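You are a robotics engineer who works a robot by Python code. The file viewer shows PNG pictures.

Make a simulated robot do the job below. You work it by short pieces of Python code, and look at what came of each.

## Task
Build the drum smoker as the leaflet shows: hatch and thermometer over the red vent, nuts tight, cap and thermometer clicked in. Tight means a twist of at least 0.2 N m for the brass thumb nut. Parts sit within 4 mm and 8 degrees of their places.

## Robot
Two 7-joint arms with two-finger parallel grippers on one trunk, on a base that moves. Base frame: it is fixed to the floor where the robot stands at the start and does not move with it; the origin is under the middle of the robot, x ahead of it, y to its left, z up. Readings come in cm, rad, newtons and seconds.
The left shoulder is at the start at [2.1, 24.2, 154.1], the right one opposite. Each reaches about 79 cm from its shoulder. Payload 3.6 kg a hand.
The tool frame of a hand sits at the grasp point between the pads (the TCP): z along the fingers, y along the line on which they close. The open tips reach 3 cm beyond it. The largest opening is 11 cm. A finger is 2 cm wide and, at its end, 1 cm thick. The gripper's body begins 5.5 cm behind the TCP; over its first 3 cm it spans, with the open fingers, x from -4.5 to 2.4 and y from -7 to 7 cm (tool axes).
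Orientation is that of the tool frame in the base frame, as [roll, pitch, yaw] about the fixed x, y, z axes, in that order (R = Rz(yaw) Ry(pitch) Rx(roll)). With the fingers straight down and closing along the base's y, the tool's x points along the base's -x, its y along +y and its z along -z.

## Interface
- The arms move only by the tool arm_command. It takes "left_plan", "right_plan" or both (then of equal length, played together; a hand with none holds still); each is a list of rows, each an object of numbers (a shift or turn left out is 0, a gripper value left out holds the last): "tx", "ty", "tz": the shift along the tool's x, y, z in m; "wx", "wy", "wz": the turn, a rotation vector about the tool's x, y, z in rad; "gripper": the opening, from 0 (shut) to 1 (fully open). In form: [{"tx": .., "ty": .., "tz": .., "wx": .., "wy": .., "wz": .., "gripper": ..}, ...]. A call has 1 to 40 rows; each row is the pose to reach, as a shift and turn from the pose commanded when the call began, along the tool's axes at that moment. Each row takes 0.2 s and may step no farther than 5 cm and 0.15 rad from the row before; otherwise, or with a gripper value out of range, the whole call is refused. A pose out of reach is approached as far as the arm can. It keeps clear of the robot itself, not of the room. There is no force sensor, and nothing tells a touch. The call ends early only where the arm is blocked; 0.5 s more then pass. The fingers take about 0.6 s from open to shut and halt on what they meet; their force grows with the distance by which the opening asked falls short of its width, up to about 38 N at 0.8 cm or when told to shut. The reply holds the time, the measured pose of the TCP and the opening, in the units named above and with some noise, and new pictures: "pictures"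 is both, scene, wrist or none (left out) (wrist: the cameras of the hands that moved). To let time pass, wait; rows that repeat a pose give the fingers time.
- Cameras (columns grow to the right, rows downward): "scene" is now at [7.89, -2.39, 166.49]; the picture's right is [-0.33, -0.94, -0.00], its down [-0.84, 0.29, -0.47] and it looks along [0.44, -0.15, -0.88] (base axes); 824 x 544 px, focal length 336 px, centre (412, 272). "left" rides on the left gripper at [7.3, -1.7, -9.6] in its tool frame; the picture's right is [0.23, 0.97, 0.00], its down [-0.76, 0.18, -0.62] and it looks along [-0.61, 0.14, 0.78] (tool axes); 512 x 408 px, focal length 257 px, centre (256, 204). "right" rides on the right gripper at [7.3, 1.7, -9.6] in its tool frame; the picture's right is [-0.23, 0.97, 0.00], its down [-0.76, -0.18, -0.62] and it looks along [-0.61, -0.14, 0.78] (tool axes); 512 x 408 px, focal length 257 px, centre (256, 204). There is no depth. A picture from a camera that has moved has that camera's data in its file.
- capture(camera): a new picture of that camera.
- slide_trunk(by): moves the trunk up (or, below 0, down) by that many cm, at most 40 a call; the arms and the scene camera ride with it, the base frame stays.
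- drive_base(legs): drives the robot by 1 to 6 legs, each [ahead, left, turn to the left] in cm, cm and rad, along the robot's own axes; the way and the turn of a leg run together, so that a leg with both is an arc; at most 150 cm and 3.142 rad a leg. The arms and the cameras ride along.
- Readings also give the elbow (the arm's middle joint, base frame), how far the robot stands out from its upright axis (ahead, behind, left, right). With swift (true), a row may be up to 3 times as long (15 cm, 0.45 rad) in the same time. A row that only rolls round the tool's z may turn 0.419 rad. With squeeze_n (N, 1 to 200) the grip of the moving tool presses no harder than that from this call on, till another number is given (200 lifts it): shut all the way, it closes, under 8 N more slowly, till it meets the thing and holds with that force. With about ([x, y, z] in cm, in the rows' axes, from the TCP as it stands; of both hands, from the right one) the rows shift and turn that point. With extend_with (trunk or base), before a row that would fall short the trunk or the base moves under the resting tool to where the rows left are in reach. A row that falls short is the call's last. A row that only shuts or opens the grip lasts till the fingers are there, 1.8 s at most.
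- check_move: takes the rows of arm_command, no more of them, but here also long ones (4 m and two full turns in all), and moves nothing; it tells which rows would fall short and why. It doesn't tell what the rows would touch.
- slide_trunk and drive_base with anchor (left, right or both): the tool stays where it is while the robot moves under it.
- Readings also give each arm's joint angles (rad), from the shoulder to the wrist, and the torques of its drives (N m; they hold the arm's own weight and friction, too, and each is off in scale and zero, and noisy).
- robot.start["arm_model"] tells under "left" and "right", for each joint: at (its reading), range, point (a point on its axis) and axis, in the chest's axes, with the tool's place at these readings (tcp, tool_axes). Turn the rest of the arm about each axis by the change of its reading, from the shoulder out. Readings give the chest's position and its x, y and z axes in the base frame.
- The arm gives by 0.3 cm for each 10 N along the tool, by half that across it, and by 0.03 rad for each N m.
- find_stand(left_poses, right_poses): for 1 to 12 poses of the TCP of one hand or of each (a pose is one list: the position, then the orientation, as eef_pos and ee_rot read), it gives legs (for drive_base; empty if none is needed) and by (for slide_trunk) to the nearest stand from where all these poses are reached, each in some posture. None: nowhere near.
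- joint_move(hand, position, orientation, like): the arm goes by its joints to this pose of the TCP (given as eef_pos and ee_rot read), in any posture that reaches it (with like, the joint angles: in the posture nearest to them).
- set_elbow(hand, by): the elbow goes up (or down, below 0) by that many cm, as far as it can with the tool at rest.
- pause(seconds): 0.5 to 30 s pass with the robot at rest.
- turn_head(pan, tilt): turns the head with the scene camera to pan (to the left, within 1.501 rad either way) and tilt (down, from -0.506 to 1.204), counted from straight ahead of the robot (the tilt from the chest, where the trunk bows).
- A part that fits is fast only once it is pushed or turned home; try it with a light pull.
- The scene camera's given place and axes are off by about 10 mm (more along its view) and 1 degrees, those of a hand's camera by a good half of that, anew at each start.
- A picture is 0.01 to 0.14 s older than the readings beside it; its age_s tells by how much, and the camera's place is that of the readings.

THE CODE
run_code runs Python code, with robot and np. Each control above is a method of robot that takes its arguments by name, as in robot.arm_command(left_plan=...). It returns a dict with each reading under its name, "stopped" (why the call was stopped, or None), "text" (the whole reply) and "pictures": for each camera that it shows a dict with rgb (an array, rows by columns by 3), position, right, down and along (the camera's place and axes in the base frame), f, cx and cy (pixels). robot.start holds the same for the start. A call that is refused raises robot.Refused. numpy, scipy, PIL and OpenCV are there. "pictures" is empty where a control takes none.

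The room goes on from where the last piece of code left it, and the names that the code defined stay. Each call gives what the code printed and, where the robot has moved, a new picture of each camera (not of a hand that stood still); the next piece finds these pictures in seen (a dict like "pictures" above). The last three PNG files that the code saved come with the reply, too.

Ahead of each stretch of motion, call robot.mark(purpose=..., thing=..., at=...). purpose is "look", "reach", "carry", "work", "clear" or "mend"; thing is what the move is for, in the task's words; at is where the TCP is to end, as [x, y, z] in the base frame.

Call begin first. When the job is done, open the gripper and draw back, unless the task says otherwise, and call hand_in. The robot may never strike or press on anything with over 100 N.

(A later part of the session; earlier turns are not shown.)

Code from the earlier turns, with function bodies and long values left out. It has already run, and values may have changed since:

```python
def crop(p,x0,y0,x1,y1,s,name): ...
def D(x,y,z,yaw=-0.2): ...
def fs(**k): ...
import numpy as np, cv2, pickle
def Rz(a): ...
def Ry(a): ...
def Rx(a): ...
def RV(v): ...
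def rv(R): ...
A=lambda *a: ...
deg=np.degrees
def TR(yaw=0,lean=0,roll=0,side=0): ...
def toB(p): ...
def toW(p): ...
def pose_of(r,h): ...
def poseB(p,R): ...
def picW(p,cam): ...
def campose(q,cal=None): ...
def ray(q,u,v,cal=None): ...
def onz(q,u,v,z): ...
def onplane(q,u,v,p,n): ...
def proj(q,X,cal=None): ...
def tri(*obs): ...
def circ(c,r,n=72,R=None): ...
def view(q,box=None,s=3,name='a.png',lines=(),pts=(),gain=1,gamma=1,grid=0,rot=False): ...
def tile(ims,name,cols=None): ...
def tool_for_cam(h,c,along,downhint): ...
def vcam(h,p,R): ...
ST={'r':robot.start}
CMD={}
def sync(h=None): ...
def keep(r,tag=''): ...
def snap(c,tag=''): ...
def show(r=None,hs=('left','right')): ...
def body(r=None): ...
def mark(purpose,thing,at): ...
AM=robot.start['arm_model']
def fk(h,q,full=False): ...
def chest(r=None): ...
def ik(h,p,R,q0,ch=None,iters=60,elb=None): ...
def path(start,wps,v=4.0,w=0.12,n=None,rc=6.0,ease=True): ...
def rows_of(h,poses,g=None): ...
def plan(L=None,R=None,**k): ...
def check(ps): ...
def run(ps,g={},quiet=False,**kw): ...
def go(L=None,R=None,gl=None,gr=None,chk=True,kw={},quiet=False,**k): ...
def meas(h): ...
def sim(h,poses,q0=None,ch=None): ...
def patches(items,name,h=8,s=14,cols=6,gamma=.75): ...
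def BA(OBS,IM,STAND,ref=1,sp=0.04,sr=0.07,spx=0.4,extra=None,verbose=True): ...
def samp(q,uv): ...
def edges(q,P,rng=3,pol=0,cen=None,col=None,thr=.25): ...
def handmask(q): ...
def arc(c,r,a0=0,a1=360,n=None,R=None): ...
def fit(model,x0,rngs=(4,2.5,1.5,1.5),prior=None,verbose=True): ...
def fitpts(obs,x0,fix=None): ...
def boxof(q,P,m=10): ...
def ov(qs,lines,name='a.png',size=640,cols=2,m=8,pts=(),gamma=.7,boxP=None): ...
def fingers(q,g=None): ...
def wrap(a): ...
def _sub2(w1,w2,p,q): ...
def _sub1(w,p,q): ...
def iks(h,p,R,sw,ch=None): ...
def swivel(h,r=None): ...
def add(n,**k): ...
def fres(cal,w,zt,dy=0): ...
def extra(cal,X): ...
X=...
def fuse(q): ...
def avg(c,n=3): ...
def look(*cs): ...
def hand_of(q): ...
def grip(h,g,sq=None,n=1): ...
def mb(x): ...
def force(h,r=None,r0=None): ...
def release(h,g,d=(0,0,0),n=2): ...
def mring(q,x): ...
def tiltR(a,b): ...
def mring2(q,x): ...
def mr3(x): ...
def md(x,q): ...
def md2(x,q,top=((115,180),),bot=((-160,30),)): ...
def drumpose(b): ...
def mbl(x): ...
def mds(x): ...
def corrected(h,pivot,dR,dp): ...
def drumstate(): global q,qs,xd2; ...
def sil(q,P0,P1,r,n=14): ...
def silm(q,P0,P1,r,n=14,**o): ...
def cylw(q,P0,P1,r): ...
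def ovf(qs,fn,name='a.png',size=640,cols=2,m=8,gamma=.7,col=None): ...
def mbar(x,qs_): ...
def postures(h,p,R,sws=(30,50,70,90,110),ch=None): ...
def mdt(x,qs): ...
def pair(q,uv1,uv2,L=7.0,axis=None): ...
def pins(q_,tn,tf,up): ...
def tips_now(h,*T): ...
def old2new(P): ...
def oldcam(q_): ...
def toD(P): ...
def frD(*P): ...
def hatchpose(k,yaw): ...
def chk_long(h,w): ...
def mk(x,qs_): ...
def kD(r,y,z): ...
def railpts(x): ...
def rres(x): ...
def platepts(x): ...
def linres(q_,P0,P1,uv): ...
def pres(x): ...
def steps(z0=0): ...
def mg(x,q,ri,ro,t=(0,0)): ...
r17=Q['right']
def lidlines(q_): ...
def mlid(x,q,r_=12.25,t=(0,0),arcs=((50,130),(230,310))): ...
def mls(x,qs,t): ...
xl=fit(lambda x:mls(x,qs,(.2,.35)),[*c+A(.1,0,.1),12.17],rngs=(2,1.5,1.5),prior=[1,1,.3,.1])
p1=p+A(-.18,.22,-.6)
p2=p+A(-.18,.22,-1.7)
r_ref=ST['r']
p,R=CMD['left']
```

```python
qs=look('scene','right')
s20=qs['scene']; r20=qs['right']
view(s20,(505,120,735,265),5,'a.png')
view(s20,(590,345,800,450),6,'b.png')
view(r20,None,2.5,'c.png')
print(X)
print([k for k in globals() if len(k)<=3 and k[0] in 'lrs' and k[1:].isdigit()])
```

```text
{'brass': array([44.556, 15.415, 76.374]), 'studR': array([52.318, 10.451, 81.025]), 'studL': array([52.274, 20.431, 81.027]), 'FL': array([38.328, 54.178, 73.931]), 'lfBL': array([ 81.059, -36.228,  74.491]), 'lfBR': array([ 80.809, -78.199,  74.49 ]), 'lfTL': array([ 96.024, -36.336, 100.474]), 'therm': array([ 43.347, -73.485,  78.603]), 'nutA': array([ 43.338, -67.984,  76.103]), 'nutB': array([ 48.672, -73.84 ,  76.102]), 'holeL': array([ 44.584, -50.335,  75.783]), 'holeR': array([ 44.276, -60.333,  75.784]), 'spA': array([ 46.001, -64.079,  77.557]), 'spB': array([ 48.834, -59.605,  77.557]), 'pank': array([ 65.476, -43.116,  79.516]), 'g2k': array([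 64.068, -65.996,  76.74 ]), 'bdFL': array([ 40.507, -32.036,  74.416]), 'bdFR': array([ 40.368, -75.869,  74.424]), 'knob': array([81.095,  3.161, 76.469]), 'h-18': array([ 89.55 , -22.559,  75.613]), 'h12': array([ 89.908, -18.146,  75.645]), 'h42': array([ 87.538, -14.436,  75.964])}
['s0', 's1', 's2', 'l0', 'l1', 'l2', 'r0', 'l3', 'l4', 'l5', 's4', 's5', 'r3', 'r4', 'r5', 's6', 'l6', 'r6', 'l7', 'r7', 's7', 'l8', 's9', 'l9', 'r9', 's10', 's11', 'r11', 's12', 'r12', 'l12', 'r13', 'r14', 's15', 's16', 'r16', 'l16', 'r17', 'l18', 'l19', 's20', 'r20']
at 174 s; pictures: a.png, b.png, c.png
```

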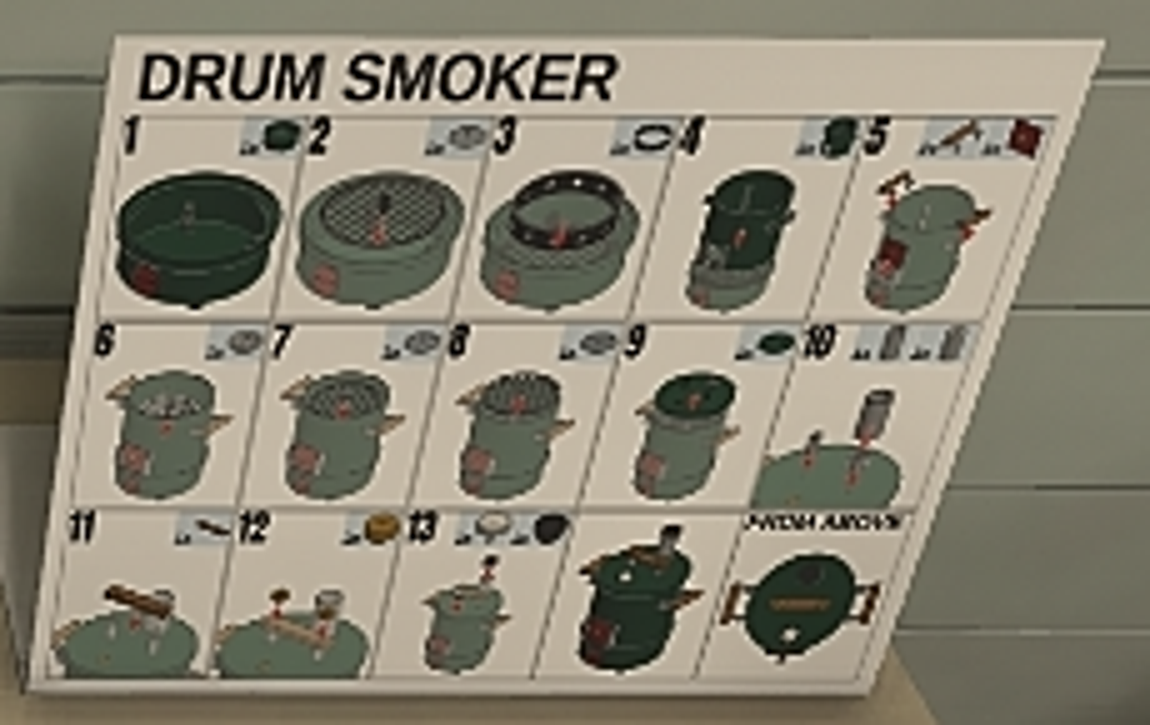

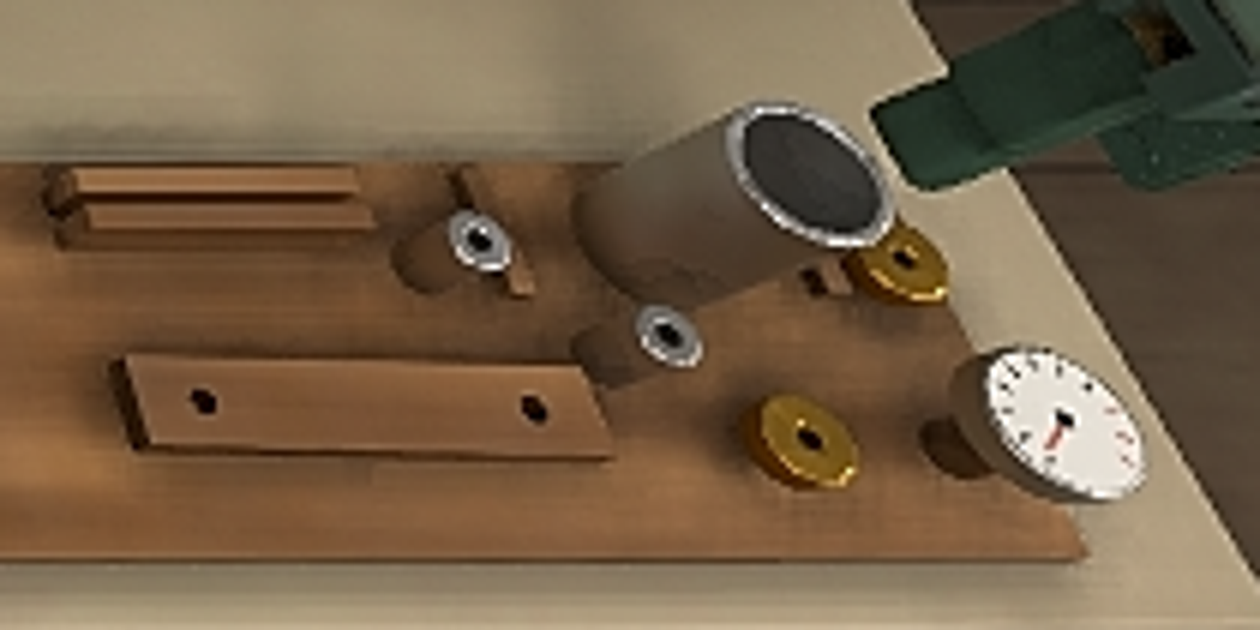

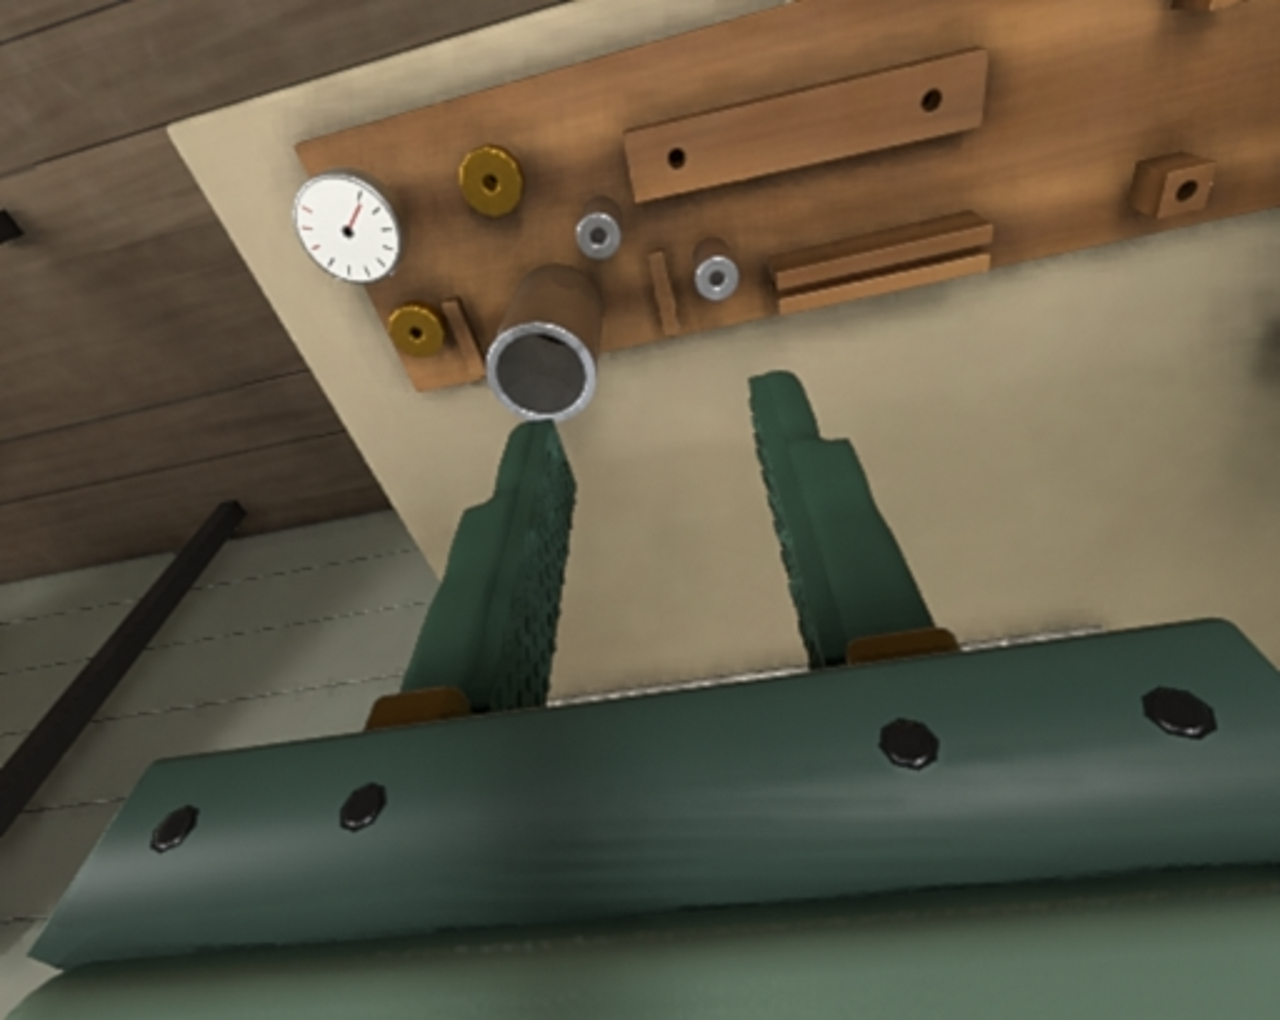

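```python
c0=tri((s20,590+811/6,345+174/6),(r20,541/2.5,371/2.5)); print(c0)
c0=c0[0] if isinstance(c0,tuple) else c0
def mch(x,qs): 
    c=x[:3]; return [(q,arc(c,x[3]),dict(cen=c,pol=-1)) for q in qs]+[(q,arc(c,x[4]),dict(cen=c,pol=1)) for q in qs]
xc=fit(lambda x:mch(x,[s20,r20,r17]),np.r_[c0,2.1,1.75],rngs=(1.5,1.2,1))
print(xc)
x=xc if not isinstance(xc,tuple) else xc[0]
ov([s20,r20,r17],[circ(x[:3],x[3]),circ(x[:3],x[4]),circ([x[0],x[1],74.42],x[3])],size=500,cols=3)
```

```text
(array([ 49.349, -67.213,  81.632]), [array([-0. ,  0.9]), array([0.1, 1.6])])
[ 49.427 -67.328  81.54    2.207   1.781] sd [0.009 0.009 0.018 0.006 0.005] | [(78, 0.3), (62, 0.46), (67, 0.3), (90, 0.4), (72, 0.51), (73, 0.3)]
[ 49.427 -67.328  81.54    2.207   1.781]
at 174 s; pictures: a.png
```

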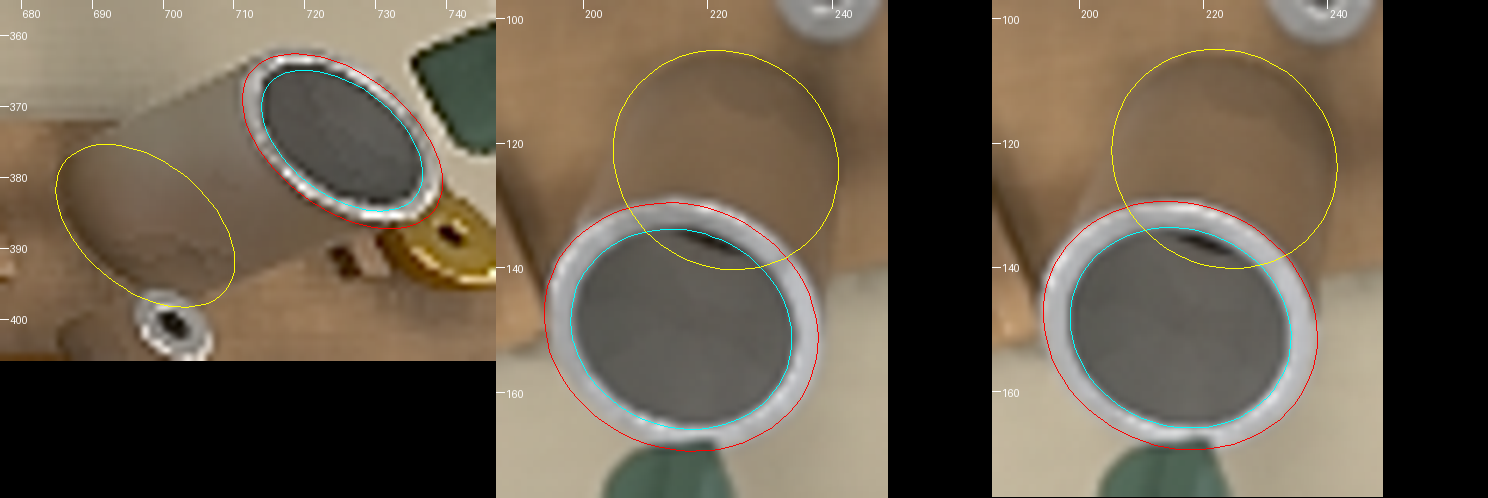

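```python
CH=xc[:3].copy()
Q=[s20,r20,r17]
def mci(x,qs,pol=-1): 
    c=x[:3]; return [(q,arc(c,x[3]),dict(cen=c,pol=pol)) for q in qs]
F={}
for n,uv_s,uv_r,r_ in [('spA',(668,335),(598,235),.9),('spB',(479,240),(716,277),.9),('nutA',(809,438),(490,181),1.5),('nutB',(903,258),(416,331),1.5),('therm',(1065,419),(348,231),2.2)]:
    c0,e=tri((s20,590+uv_s[0]/6,345+uv_s[1]/6),(r20,uv_r[0]/2.5,uv_r[1]/2.5)); print(n,c0,e,X[n])
    F[n]=np.r_[c0,r_]
for n in ['spA','spB','therm']:
    F[n]=fit(lambda x:mci(x,Q),F[n],rngs=(1.5,1.2,1))
ims=[]
for n in F:
    x=F[n]
    for q in (s20,r20):
        uv=proj(q,x[:3]).ravel(); m=20
        ims.append(view(q,(int(uv[0])-m,int(uv[1])-m,int(uv[0])+m,int(uv[1])+m),8,None,lines=[circ(x[:3],x[3]),circ([x[0],x[1],74.42],x[3]),circ(x[:3],.35)],gamma=.8))
tile(ims,'a.png',4)
```

```text
spA [ 45.833 -64.06   77.642] [array([0.2, 0.7]), array([0.3, 1.2])] [ 46.001 -64.079  77.557]
spB [ 48.671 -59.634  77.598] [array([0.1, 0.8]), array([0.1, 1.4])] [ 48.834 -59.605  77.557]
nutA [ 43.169 -67.952  76.274] [array([0.4, 0.8]), array([0.6, 1.4])] [ 43.338 -67.984  76.103]
nutB [ 48.472 -73.82   76.182] [array([0.1, 0.8]), array([0.3, 1.3])] [ 48.672 -73.84   76.102]
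therm [ 43.133 -73.296  78.945] [array([0.4, 0.7]), array([0.6, 1.2])] [ 43.347 -73.485  78.603]
[ 45.815 -64.143  77.559   0.896] sd [0.008 0.01  0.022 0.004] | [(90, 0.41), (90, 0.53), (90, 0.27)]
[ 48.64  -59.678  77.56    0.917] sd [0.011 0.009 0.025 0.005] | [(90, 0.42), (90, 0.59), (90, 0.29)]
[ 43.062 -73.488  78.66    1.986] sd [0.008 0.021 0.037 0.005] | [(90, 0.53), (88, 0.24), (90, 0.31)]
at 174 s; pictures: a.png
```

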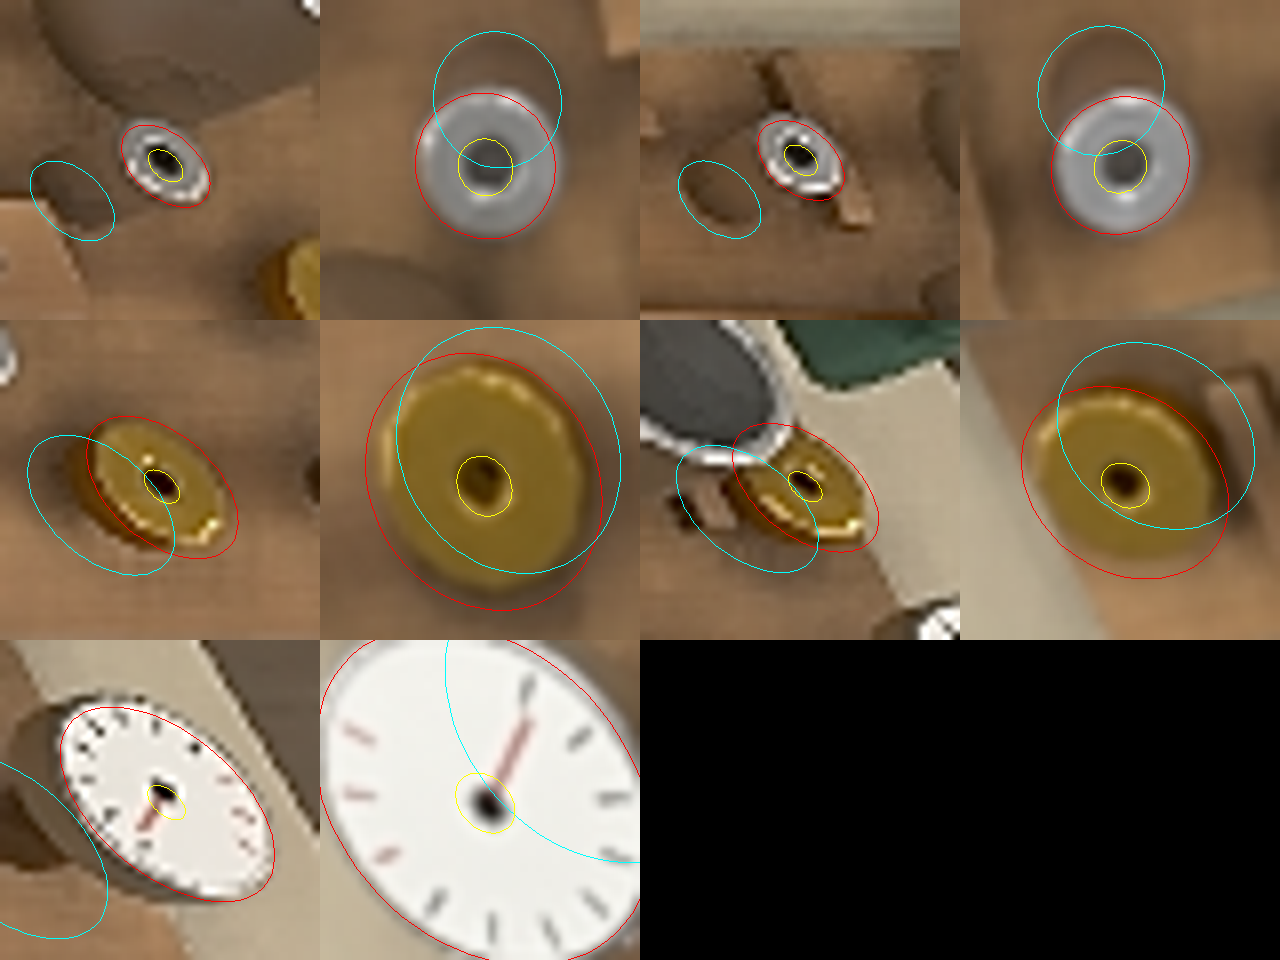

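```python
c,Rc=chest(); print(c,Rc[:,2])
print(AM['right']['range'])
def chs(dz):
    # chest for a trunk raised by dz (upright)
    return (A(17.6,-11.4,c[2]+dz),np.eye(3)) if dz>5 else (c+A(0,0,dz),Rc)
T_={'chim pick':(A(49.43,-67.33,81.5),TR(0,0)),'nutB pick':(A(48.5,-73.8,77.8),TR(0,0)),'chim place':(A(61.8,-12.3,113),TR(0,0)),'left stud':(A(54.9,-6.8,114),TR(0,0)),'therm':(A(46.8,-11.3,112),TR(0,0)),'cap':(A(61.8,-12.3,117),TR(0,0))}
for dz in (0,8,14):
    print('== dz',dz)
    for n,(p,R) in T_.items():
        print(n); postures('right',p,R,(50,70,90,110),chs(dz))
```

```text
[ 19.142 -11.456 128.68 ] [ 0.072 -0.     0.997]
[[-1.15192, 2.96706], [-0.40143, 2.56563], [-2.56563, 2.56563], [0.03491, 2.51327], [-2.86234, 2.86234], [-2.86234, 2.86234], [-3.00197, 3.00197]]
== dz 0
chim pick
  sw 50 [ 0.04  0.67  0.27  1.32  1.23 -1.83  0.21] margin 1.03 elbow [ 23. -56. 104.] 
  sw 70 [ 0.    0.89 -0.01  1.32  1.4  -1.6   0.29] margin 1.15 elbow [ 23. -60. 109.] 
  sw 90 [ 0.1   1.12 -0.42  1.32  1.56 -1.32  0.31] margin 1.19 elbow [ 24. -63. 114.] 
  sw 110 [ 0.47  1.28 -1.05  1.32  1.71 -1.06  0.3 ] margin 1.16 elbow [ 27. -65. 119.] 
nutB pick
  sw 50 [ 0.22  0.7   0.28  0.88  1.1  -1.59 -0.16] margin 0.85 elbow [ 27. -56. 106.] 
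  sw 70 [ 0.19  0.85 -0.04  0.88  1.34 -1.44 -0.09] margin 0.85 elbow [ 27. -59. 108.] 
  sw 90 [ 0.25  1.   -0.44  0.88  1.59 -1.25 -0.07] margin 0.85 elbow [ 27. -61. 112.] 
  sw 110 [ 0.46  1.12 -0.97  0.88  1.84 -1.06 -0.1 ] margin 0.85 elbow [ 29. -63. 115.] 
chim place
  sw 70 [ 1.45  0.17 -1.22  1.55  2.29 -2.41  2.23] margin 0.45 elbow [ 52. -38. 124.] 
  sw 90 [ 1.69  0.22 -1.53  1.55  2.28 -1.99  1.99] margin 0.59 elbow [ 52. -40. 130.] 
  sw 110 [ 1.94  0.19 -1.85  1.55  2.36 -1.64  1.78] margin 0.50 elbow [ 51. -39. 137.] 
left stud
  sw 70 [ 1.46  0.04 -1.24  1.67  2.37 -2.46  2.53] margin 0.40 elbow [ 52. -34. 124.] 
  sw 90 [ 1.71  0.09 -1.5   1.67  2.31 -2.01  2.25] margin 0.50 elbow [ 52. -36. 131.] 
  sw 110 [ 1.97  0.08 -1.78  1.67  2.37 -1.64  2.02] margin 0.48 elbow [ 51. -35. 138.] 
therm
  sw 70 [ 1.39  0.18 -1.27  2.08  2.43 -2.47  2.81] margin 0.19 elbow [ 52. -38. 122.] 
  sw 90 [ 1.68  0.23 -1.52  2.08  2.27 -1.96  2.5 ] margin 0.43 elbow [ 52. -40. 130.] 
  sw 110 [ 1.98  0.2  -1.78  2.08  2.25 -1.54  2.26] margin 0.43 elbow [ 51. -39. 138.] 
cap
  sw 70 [ 1.53  0.16 -1.18  1.53  2.43 -2.52  2.32] margin 0.34 elbow [ 52. -38. 126.] 
  sw 90 [ 1.76  0.21 -1.48  1.53  2.38 -2.08  2.03] margin 0.48 elbow [ 52. -39. 132.] 
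  sw 110 [ 2.    0.2  -1.8   1.53  2.46 -1.72  1.79] margin 0.40 elbow [ 51. -39. 139.] 
== dz 8
chim pick
  sw 50 [ 0.17  0.6   0.13  0.89  1.02 -1.47 -0.06] margin 0.85 elbow [ 27. -53. 112.] 
  sw 70 [ 0.18  0.75 -0.21  0.89  1.25 -1.34  0.02] margin 0.85 elbow [ 27. -56. 114.] 
  sw 90 [ 0.27  0.9  -0.63  0.89  1.49 -1.16  0.06] margin 0.85 elbow [ 27. -59. 117.] 
  sw 110 [ 0.48  1.   -1.13  0.89  1.73 -0.96  0.05] margin 0.85 elbow [ 29. -60. 120.] 
nutB pick
chim place
  sw 50 [ 1.04  0.08 -0.99  1.47  2.   -2.59  2.16] margin 0.27 elbow [ 47. -36. 122.] 
  sw 70 [ 1.25  0.17 -1.29  1.47  2.   -2.18  1.99] margin 0.57 elbow [ 49. -38. 128.] 
  sw 90 [ 1.49  0.2  -1.61  1.47  2.07 -1.82  1.85] margin 0.60 elbow [ 51. -39. 134.] 
  sw 110 [ 1.73  0.15 -1.94  1.47  2.2  -1.48  1.69] margin 0.55 elbow [ 51. -38. 141.] 
left stud
  sw 50 [ 1.04 -0.02 -1.09  1.62  2.16 -2.71  2.53] margin 0.15 elbow [ 47. -32. 122.] 
  sw 70 [ 1.26  0.07 -1.34  1.62  2.06 -2.23  2.28] margin 0.47 elbow [ 50. -35. 128.] 
  sw 90 [ 1.51  0.09 -1.62  1.62  2.09 -1.84  2.11] margin 0.49 elbow [ 51. -35. 135.] 
  sw 110 [ 1.76  0.04 -1.9   1.62  2.18 -1.48  1.94] margin 0.44 elbow [ 50. -34. 142.] 
therm
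  sw 50 [ 0.91  0.14 -1.15  2.02  2.4  -2.92  2.95] margin -0.06 elbow [ 45. -37. 118.] 
  sw 70 [ 1.18  0.22 -1.4   2.02  2.07 -2.26  2.54] margin 0.46 elbow [ 48. -40. 125.] 
  sw 90 [ 1.48  0.23 -1.68  2.02  2.   -1.81  2.36] margin 0.49 elbow [ 50. -40. 134.] 
  sw 110 [ 1.77  0.16 -1.94  2.02  2.   -1.4   2.21] margin 0.49 elbow [ 50. -38. 142.] 
cap
  sw 50 [ 1.12  0.07 -0.97  1.48  2.21 -2.76  2.34] margin 0.10 elbow [ 48. -35. 125.] 
  sw 70 [ 1.32  0.17 -1.25  1.48  2.12 -2.29  2.07] margin 0.57 elbow [ 50. -38. 130.] 
  sw 90 [ 1.55  0.21 -1.57  1.48  2.17 -1.9   1.89] margin 0.61 elbow [ 51. -39. 136.] 
  sw 110 [ 1.79  0.17 -1.9   1.48  2.28 -1.56  1.71] margin 0.57 elbow [ 50. -38. 143.] 
== dz 14
chim pick
nutB pick
chim place
  sw 50 [ 0.95  0.08 -1.03  1.42  1.73 -2.37  1.93] margin 0.48 elbow [ 46. -36. 126.] 
  sw 70 [ 1.16  0.17 -1.34  1.42  1.82 -2.03  1.86] margin 0.57 elbow [ 48. -38. 131.] 
  sw 90 [ 1.4   0.18 -1.67  1.42  1.93 -1.69  1.77] margin 0.58 elbow [ 50. -38. 137.] 
  sw 110 [ 1.62  0.12 -2.    1.42  2.08 -1.37  1.65] margin 0.52 elbow [ 51. -37. 143.] 
left stud
  sw 50 [ 0.93  0.   -1.14  1.57  1.84 -2.46  2.26] margin 0.40 elbow [ 45. -33. 125.] 
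  sw 70 [ 1.17  0.07 -1.42  1.57  1.87 -2.08  2.15] margin 0.48 elbow [ 49. -35. 131.] 
  sw 90 [ 1.42  0.08 -1.7   1.57  1.94 -1.72  2.04] margin 0.48 elbow [ 50. -35. 138.] 
  sw 110 [ 1.66  0.01 -1.98  1.57  2.05 -1.37  1.91] margin 0.41 elbow [ 51. -33. 144.] 
therm
  sw 50 [ 0.81  0.18 -1.23  1.96  1.92 -2.55  2.54] margin 0.31 elbow [ 43. -39. 122.] 
  sw 70 [ 1.09  0.24 -1.5   1.96  1.84 -2.1   2.39] margin 0.55 elbow [ 47. -40. 129.] 
  sw 90 [ 1.38  0.22 -1.78  1.96  1.82 -1.69  2.3 ] margin 0.55 elbow [ 50. -40. 136.] 
  sw 110 [ 1.66  0.12 -2.05  1.96  1.84 -1.31  2.21] margin 0.52 elbow [ 51. -37. 144.] 
cap
  sw 50 [ 1.01  0.08 -1.    1.46  1.9  -2.52  2.08] margin 0.35 elbow [ 47. -36. 127.] 
  sw 70 [ 1.22  0.17 -1.31  1.46  1.94 -2.13  1.95] margin 0.57 elbow [ 49. -38. 133.] 
  sw 90 [ 1.46  0.2  -1.63  1.46  2.02 -1.78  1.82] margin 0.60 elbow [ 51. -39. 139.] 
  sw 110 [ 1.69  0.14 -1.96  1.46  2.16 -1.45  1.68] margin 0.55 elbow [ 51. -37. 145.]
at 174 s; pictures: none, as the robot has not moved
```

```python
Rl=TR(-85,50); print(Rl.round(2))
PL=A(50.5,7,112)
postures('left',PL,Rl,(30,50,70,90,110))
print('press'); postures('left',A(50.5,0.5,104),TR(-85,50),(30,50,70,90,110))
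p,R=CMD['left']
wl=[(p+A(0.15,-.15,3),R),(p+A(0.15,-.15,9),R),(A(53,-3,116),TR(-40,20)),(PL,Rl)]
wr=[(CH+A(0,0,7),TR(0,0)),(CH+A(0,0,4.5),TR(0,0))]
ps=plan(L=wl,R=wr)
print(type(ps),{k:len(v) for k,v in ps.items()})
print(check(ps))
```

```text
[[-0.06  1.    0.07]
 [ 0.64  0.09 -0.76]
 [-0.77  0.   -0.64]]
  sw 30 [ 0.32  0.56  0.05  2.3   2.36 -2.22  0.2 ] margin 0.21 elbow [ 30.  29. 104.] 
  sw 50 [ 0.34  0.88 -0.13  2.3   2.22 -1.73 -0.08] margin 0.21 elbow [ 29.  37. 110.] 
  sw 70 [ 0.51  1.18 -0.44  2.3   2.2  -1.31 -0.31] margin 0.21 elbow [ 29.  41. 118.] 
  sw 90 [ 1.17  1.36 -1.22  2.3   2.26 -0.99 -0.52] margin 0.21 elbow [ 30.  43. 125.] 
  sw 110 [ 2.17  1.31 -2.32  2.3   2.41 -0.74 -0.78] margin 0.21 elbow [ 31.  42. 132.] 
press
  sw 30 [ 0.2   0.47 -0.2   2.26  1.9  -1.93 -0.08] margin 0.25 elbow [ 27.  26. 101.] 
  sw 50 [ 0.31  0.76 -0.43  2.26  1.83 -1.5  -0.19] margin 0.25 elbow [ 29.  33. 106.] 
  sw 70 [ 0.58  1.   -0.81  2.26  1.8  -1.12 -0.28] margin 0.25 elbow [ 32.  38. 113.] 
  sw 90 [ 1.09  1.13 -1.41  2.26  1.81 -0.77 -0.38] margin 0.25 elbow [ 35.  40. 121.] 
  sw 110 [ 1.68  1.08 -2.09  2.26  1.89 -0.44 -0.54] margin 0.25 elbow [ 38.  39. 128.] 
<class 'dict'> {'left': 18, 'right': 18}
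every row is in reach
at 174 s; pictures: scene
```

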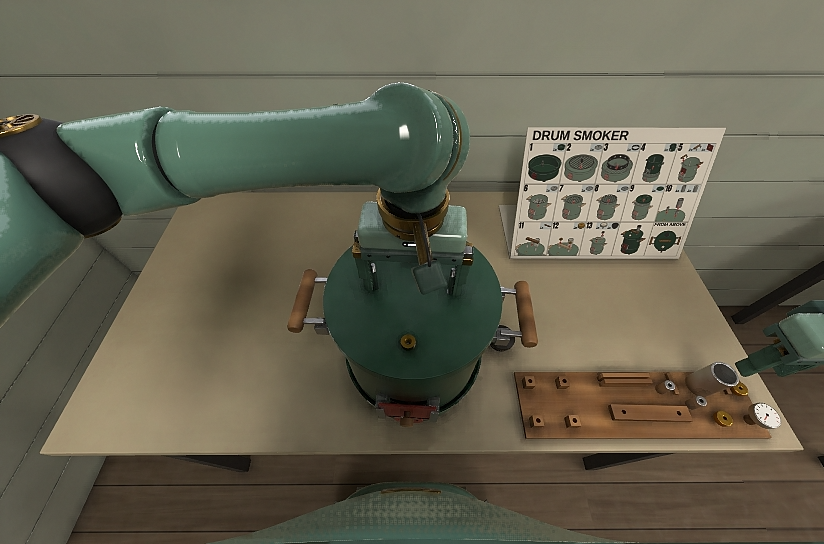

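```python
p,R=CMD['left']
mark('clear','lid',p+A(.12,-.12,8))
release('left',1.0,(.12,-.12,.2),n=1)
p,R=CMD['left']
run({'left':[(p+A(0,0,1.5),R),(p+A(0,0,4.5),R),(p+A(0,0,8),R)]},{},quiet=True)
mark('reach','chimney',CH+A(0,0,0))
go(L=[(A(53,-3,116),TR(-40,20)),(PL,Rl)],R=[(CH+A(0,0,8),TR(0,0)),(CH+A(0,0,4.5),TR(0,0))],gl=.6,gr=6.4/11)
qs=look(); s21,l21,r21=qs['scene'],qs['left'],qs['right']
```

```text
t 179.2 stopped None
left [ 50.58   6.91 111.97] z [ 0.062 -0.764 -0.643] y [ 0.997  0.083 -0.002] gap 6.56 err [ 0.08 -0.09 -0.03] [-0.03  0.13 -0.22]
   q [0.367, 0.983, -0.211, 2.304, 2.201, -1.576, -0.161] tau [7.52, 6.91, 5.73, 2.73, 0.57, 0.58, 0.05] elbow [ 29.  38. 113.]
right [ 49.54 -67.27  85.97] z [-0.006  0.002 -1.   ] y [0.003 1.    0.002] gap 6.4 err [ 0.11  0.05 -0.07] [ 0.09  0.34 -0.15]
   q [0.922, 1.407, -1.539, 1.457, 1.805, -1.037, 0.347] tau [6.8, 9.69, 5.68, 0.35, -0.02, -0.06, 0.04] elbow [ 27. -66. 123.]
at 179 s; pictures: scene, right, left
```

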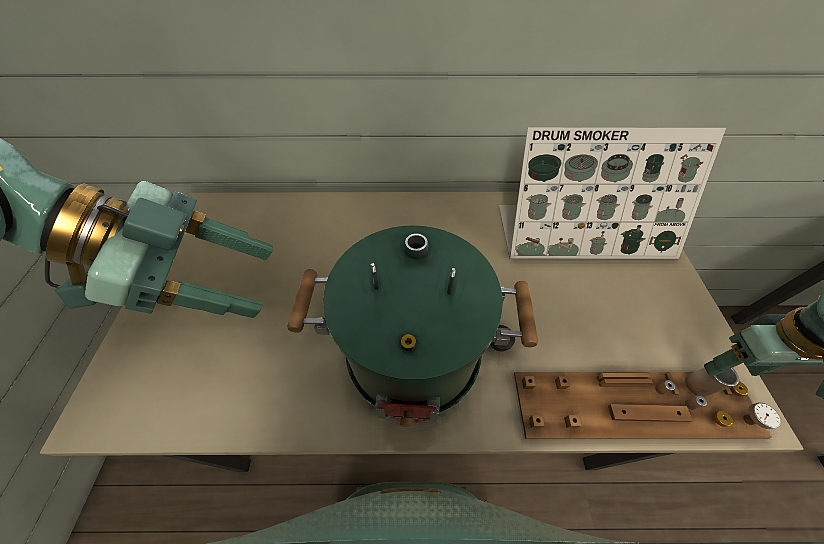

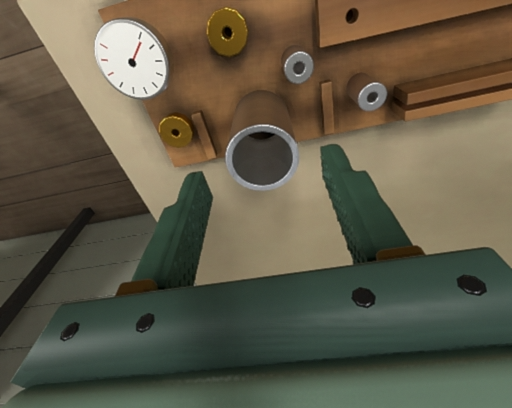

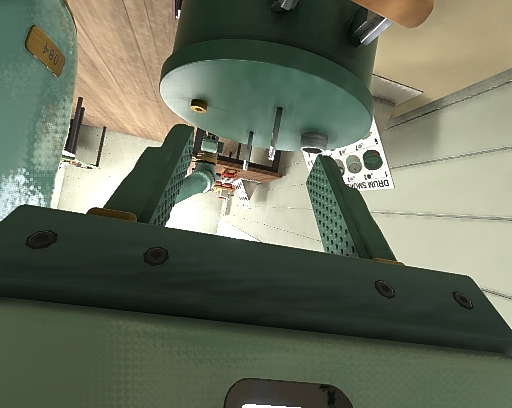

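```python
view(s21,(350,220,480,360),8,'a.png',grid=10,gamma=.8)
view(l21,(180,85,340,185),8,'b.png',grid=10,gamma=.8)
xc2=fit(lambda x:mch(x,[r21,r20]),xc,rngs=(2,1.2,1),prior=None)
xc3=fit(lambda x:mch(np.r_[x,81.5,2.2,1.79],[r21]),xc[:2],rngs=(2,1.2,1))
print(hand_of(r21)[0])
```

```text
[ 49.561 -67.33   81.539   2.222   1.814] sd [0.026 0.006 0.049 0.008 0.007] | [(77, 0.15), (51, 0.78), (90, 0.07), (70, 0.88)]
[ 49.58  -67.353] sd [0.004 0.005] | [(83, 0.48), (90, 0.33)]
[ 49.575 -67.344  86.005]
at 179 s; pictures: a.png, b.png
```

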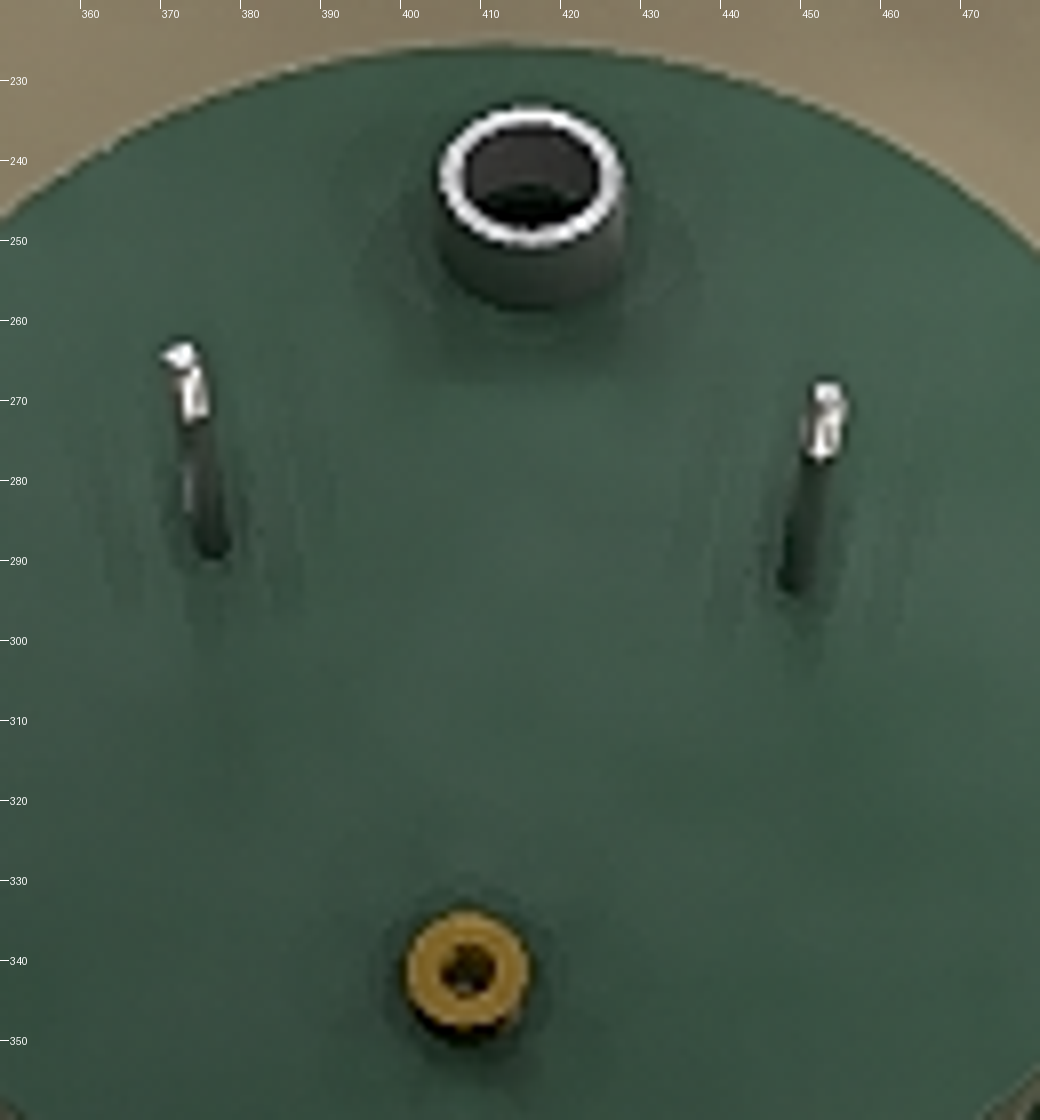

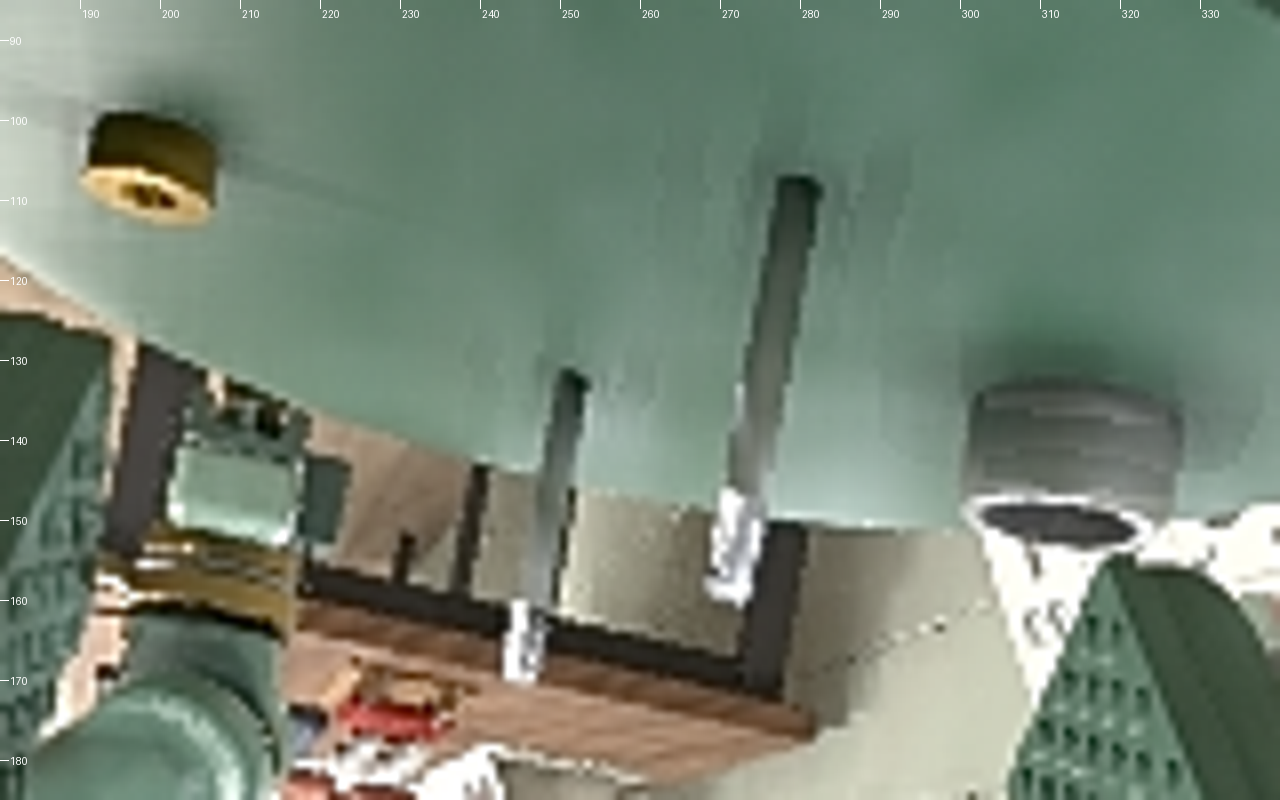

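```python
Y={}
for n,a,b in [('collar',(531,176),(1058,524)),('boss',(467,969),(148,196)),('sL',(181,355),(728,596)),('sR',(827,393),(521,677)),('sLb',(213,547),(800,186)),('sRb',(793,583),(572,377))]:
    P,e=tri((s21,350+a[0]/8,220+a[1]/8),(l21,180+b[0]/8,85+b[1]/8)); Y[n]=P; print(n,P.round(2),e)
print(np.linalg.norm(Y['sL']-Y['sR']),(Y['sL']+Y['sR'])/2, deg(np.arctan2(*(Y['collar']-Y['boss'])[[1,0]])), deg(np.arctan2(*(Y['sL']-Y['sR'])[[0,1]])))
xl2=fit(lambda x:mls(x,s21,(0,0)),np.r_[54.5,-11.9,101.55,12.2],rngs=(2,1.2,1))
mark('reach','chimney',CH+A(0,0,0))
go(R=[(A(49.43,-67.33,81.3),TR(0,0))],quiet=True)
grip('right',0,sq=25)
qs=look('right'); r22=qs['right']
```

```text
collar [ 61.58 -12.35 103.68] [array([0. , 0.2]), array([0.2, 0.2])]
boss [ 46.77 -11.22 102.65] [array([ 0. , -0.1]), array([-0.1, -0. ])]
sL [ 54.88  -6.81 107.32] [array([0. , 0.3]), array([0.2, 0.2])]
sR [ 54.16 -16.79 107.24] [array([0. , 0.4]), array([0.2, 0.2])]
sLb [ 54.85  -6.84 101.91] [array([ 0. , -0.1]), array([-0.1, -0.1])]
sRb [ 54.07 -16.73 101.9 ] [array([-0. ,  0.1]), array([0.1, 0.1])]
10.004665563382211 [ 54.519 -11.799 107.277] -4.3554265582295955 4.137062514276259
[ 81.344 -12.023  59.048  25.383] sd [1001557.037    7797.428 1595927.908  495423.411] | [(14, 0.12), (13, 0.12), (24, 0.12)]
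right gap 4.4 t 181.0 err [-0.01 -0.   -0.01]
at 181 s; pictures: scene, right
```

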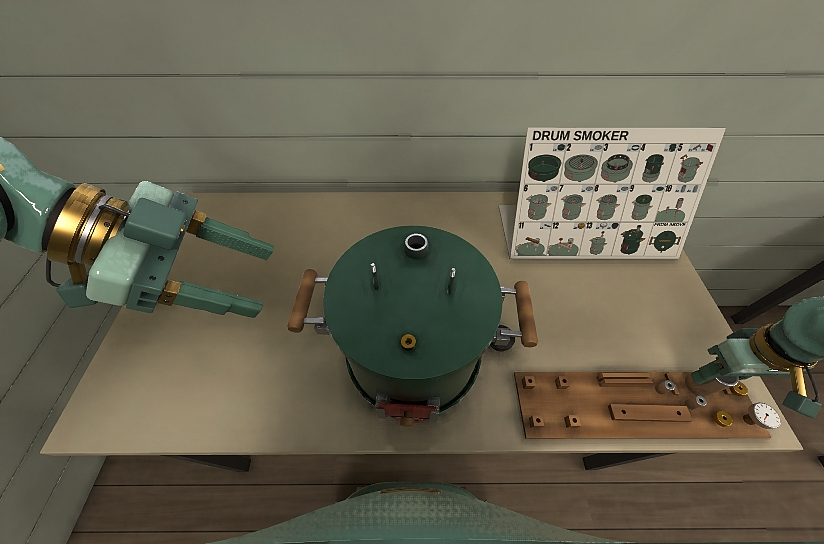

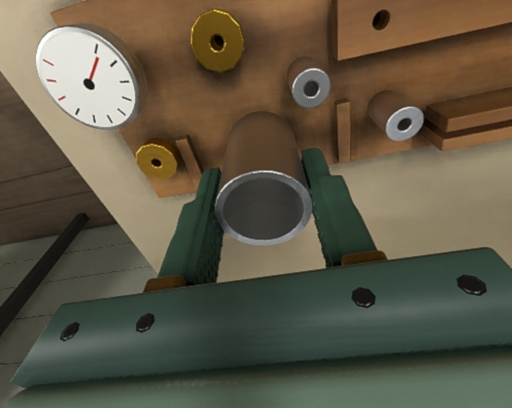

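```python
xg=fit(lambda x:mch(np.r_[x,2.2,1.8],[r22]),A(49.5,-67.33,81.5),rngs=(3,1.5,1))
ph,Rh=hand_of(r22); OFFC=Rh.T@(xg-ph); print('chimney top in tool',OFFC)
mark('carry','chimney',Y['collar']+A(0,0,4.9))
tg=A(61.55,-12.33,111.9)
go(R=[(A(49.43,-67.33,90),TR(0,0)),(A(56,-46,109),TR(0,0)),(A(61.5,-28,115),TR(0,0)),(tg+A(0,0,2.5),TR(0,0)),(tg,TR(0,0))])
qs=look(); s23,l23,r23=qs['scene'],qs['left'],qs['right']
```

```text
[ 49.419 -67.342  81.744] sd [0.009 0.004 0.011] | [(43, 0.12), (71, 0.08)]
chimney top in tool [ 0.078 -0.003 -0.459]
t 185.8 stopped None
right [ 61.63 -12.18 111.79] z [ 0.001  0.003 -1.   ] y [0.004 1.    0.003] gap 4.4 err [ 0.08  0.15 -0.11] [ 0.15 -0.06 -0.21]
   q [1.656, 0.223, -1.52, 1.562, 2.238, -1.984, 2.0] tau [15.39, -0.01, 7.61, 0.29, 0.02, -0.01, -0.01] elbow [ 52. -40. 129.]
at 186 s; pictures: scene, right
```

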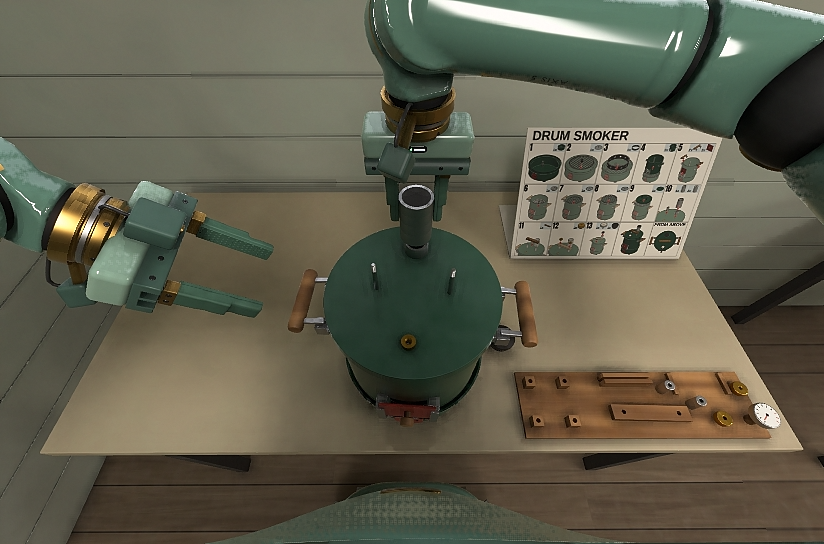

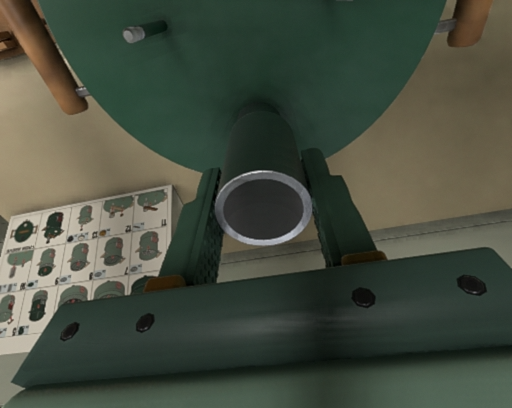

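```python
ph,Rh=hand_of(r23); top=ph+Rh@OFFC; print('top by hand',top, 'by reading',meas('right')[0]+meas('right')[1]@OFFC)
xs=fit(lambda x:mch(np.r_[x,112.2,2.2,1.8],[s23]),top[:2],rngs=(2,1.5,1))
col=Y['collar']
def dr(c,zt,L,r): return lambda q: cylw(q,A(c[0],c[1],zt),A(c[0],c[1],zt-L),r)
ims=[]
for q,b,s in ((s23,(385,175,450,270),9),(l23,(275,120,355,215),9)):
    ims.append(view(q,b,s,None,lines=list(dr(top,top[2],7.1,2.2)(q))+list(dr(col,col[2],2,1.63)(q)),gamma=.7))
    ims.append(view(q,b,s,None,gamma=.7))
tile(ims,'a.png',2)
```

```text
top by hand [ 61.589 -12.181 112.231] by reading [ 61.555 -12.182 112.249]
[ 61.744 -12.245] sd [0.007 0.006] | [(90, 0.07), (90, 0.09)]
at 186 s; pictures: a.png
```

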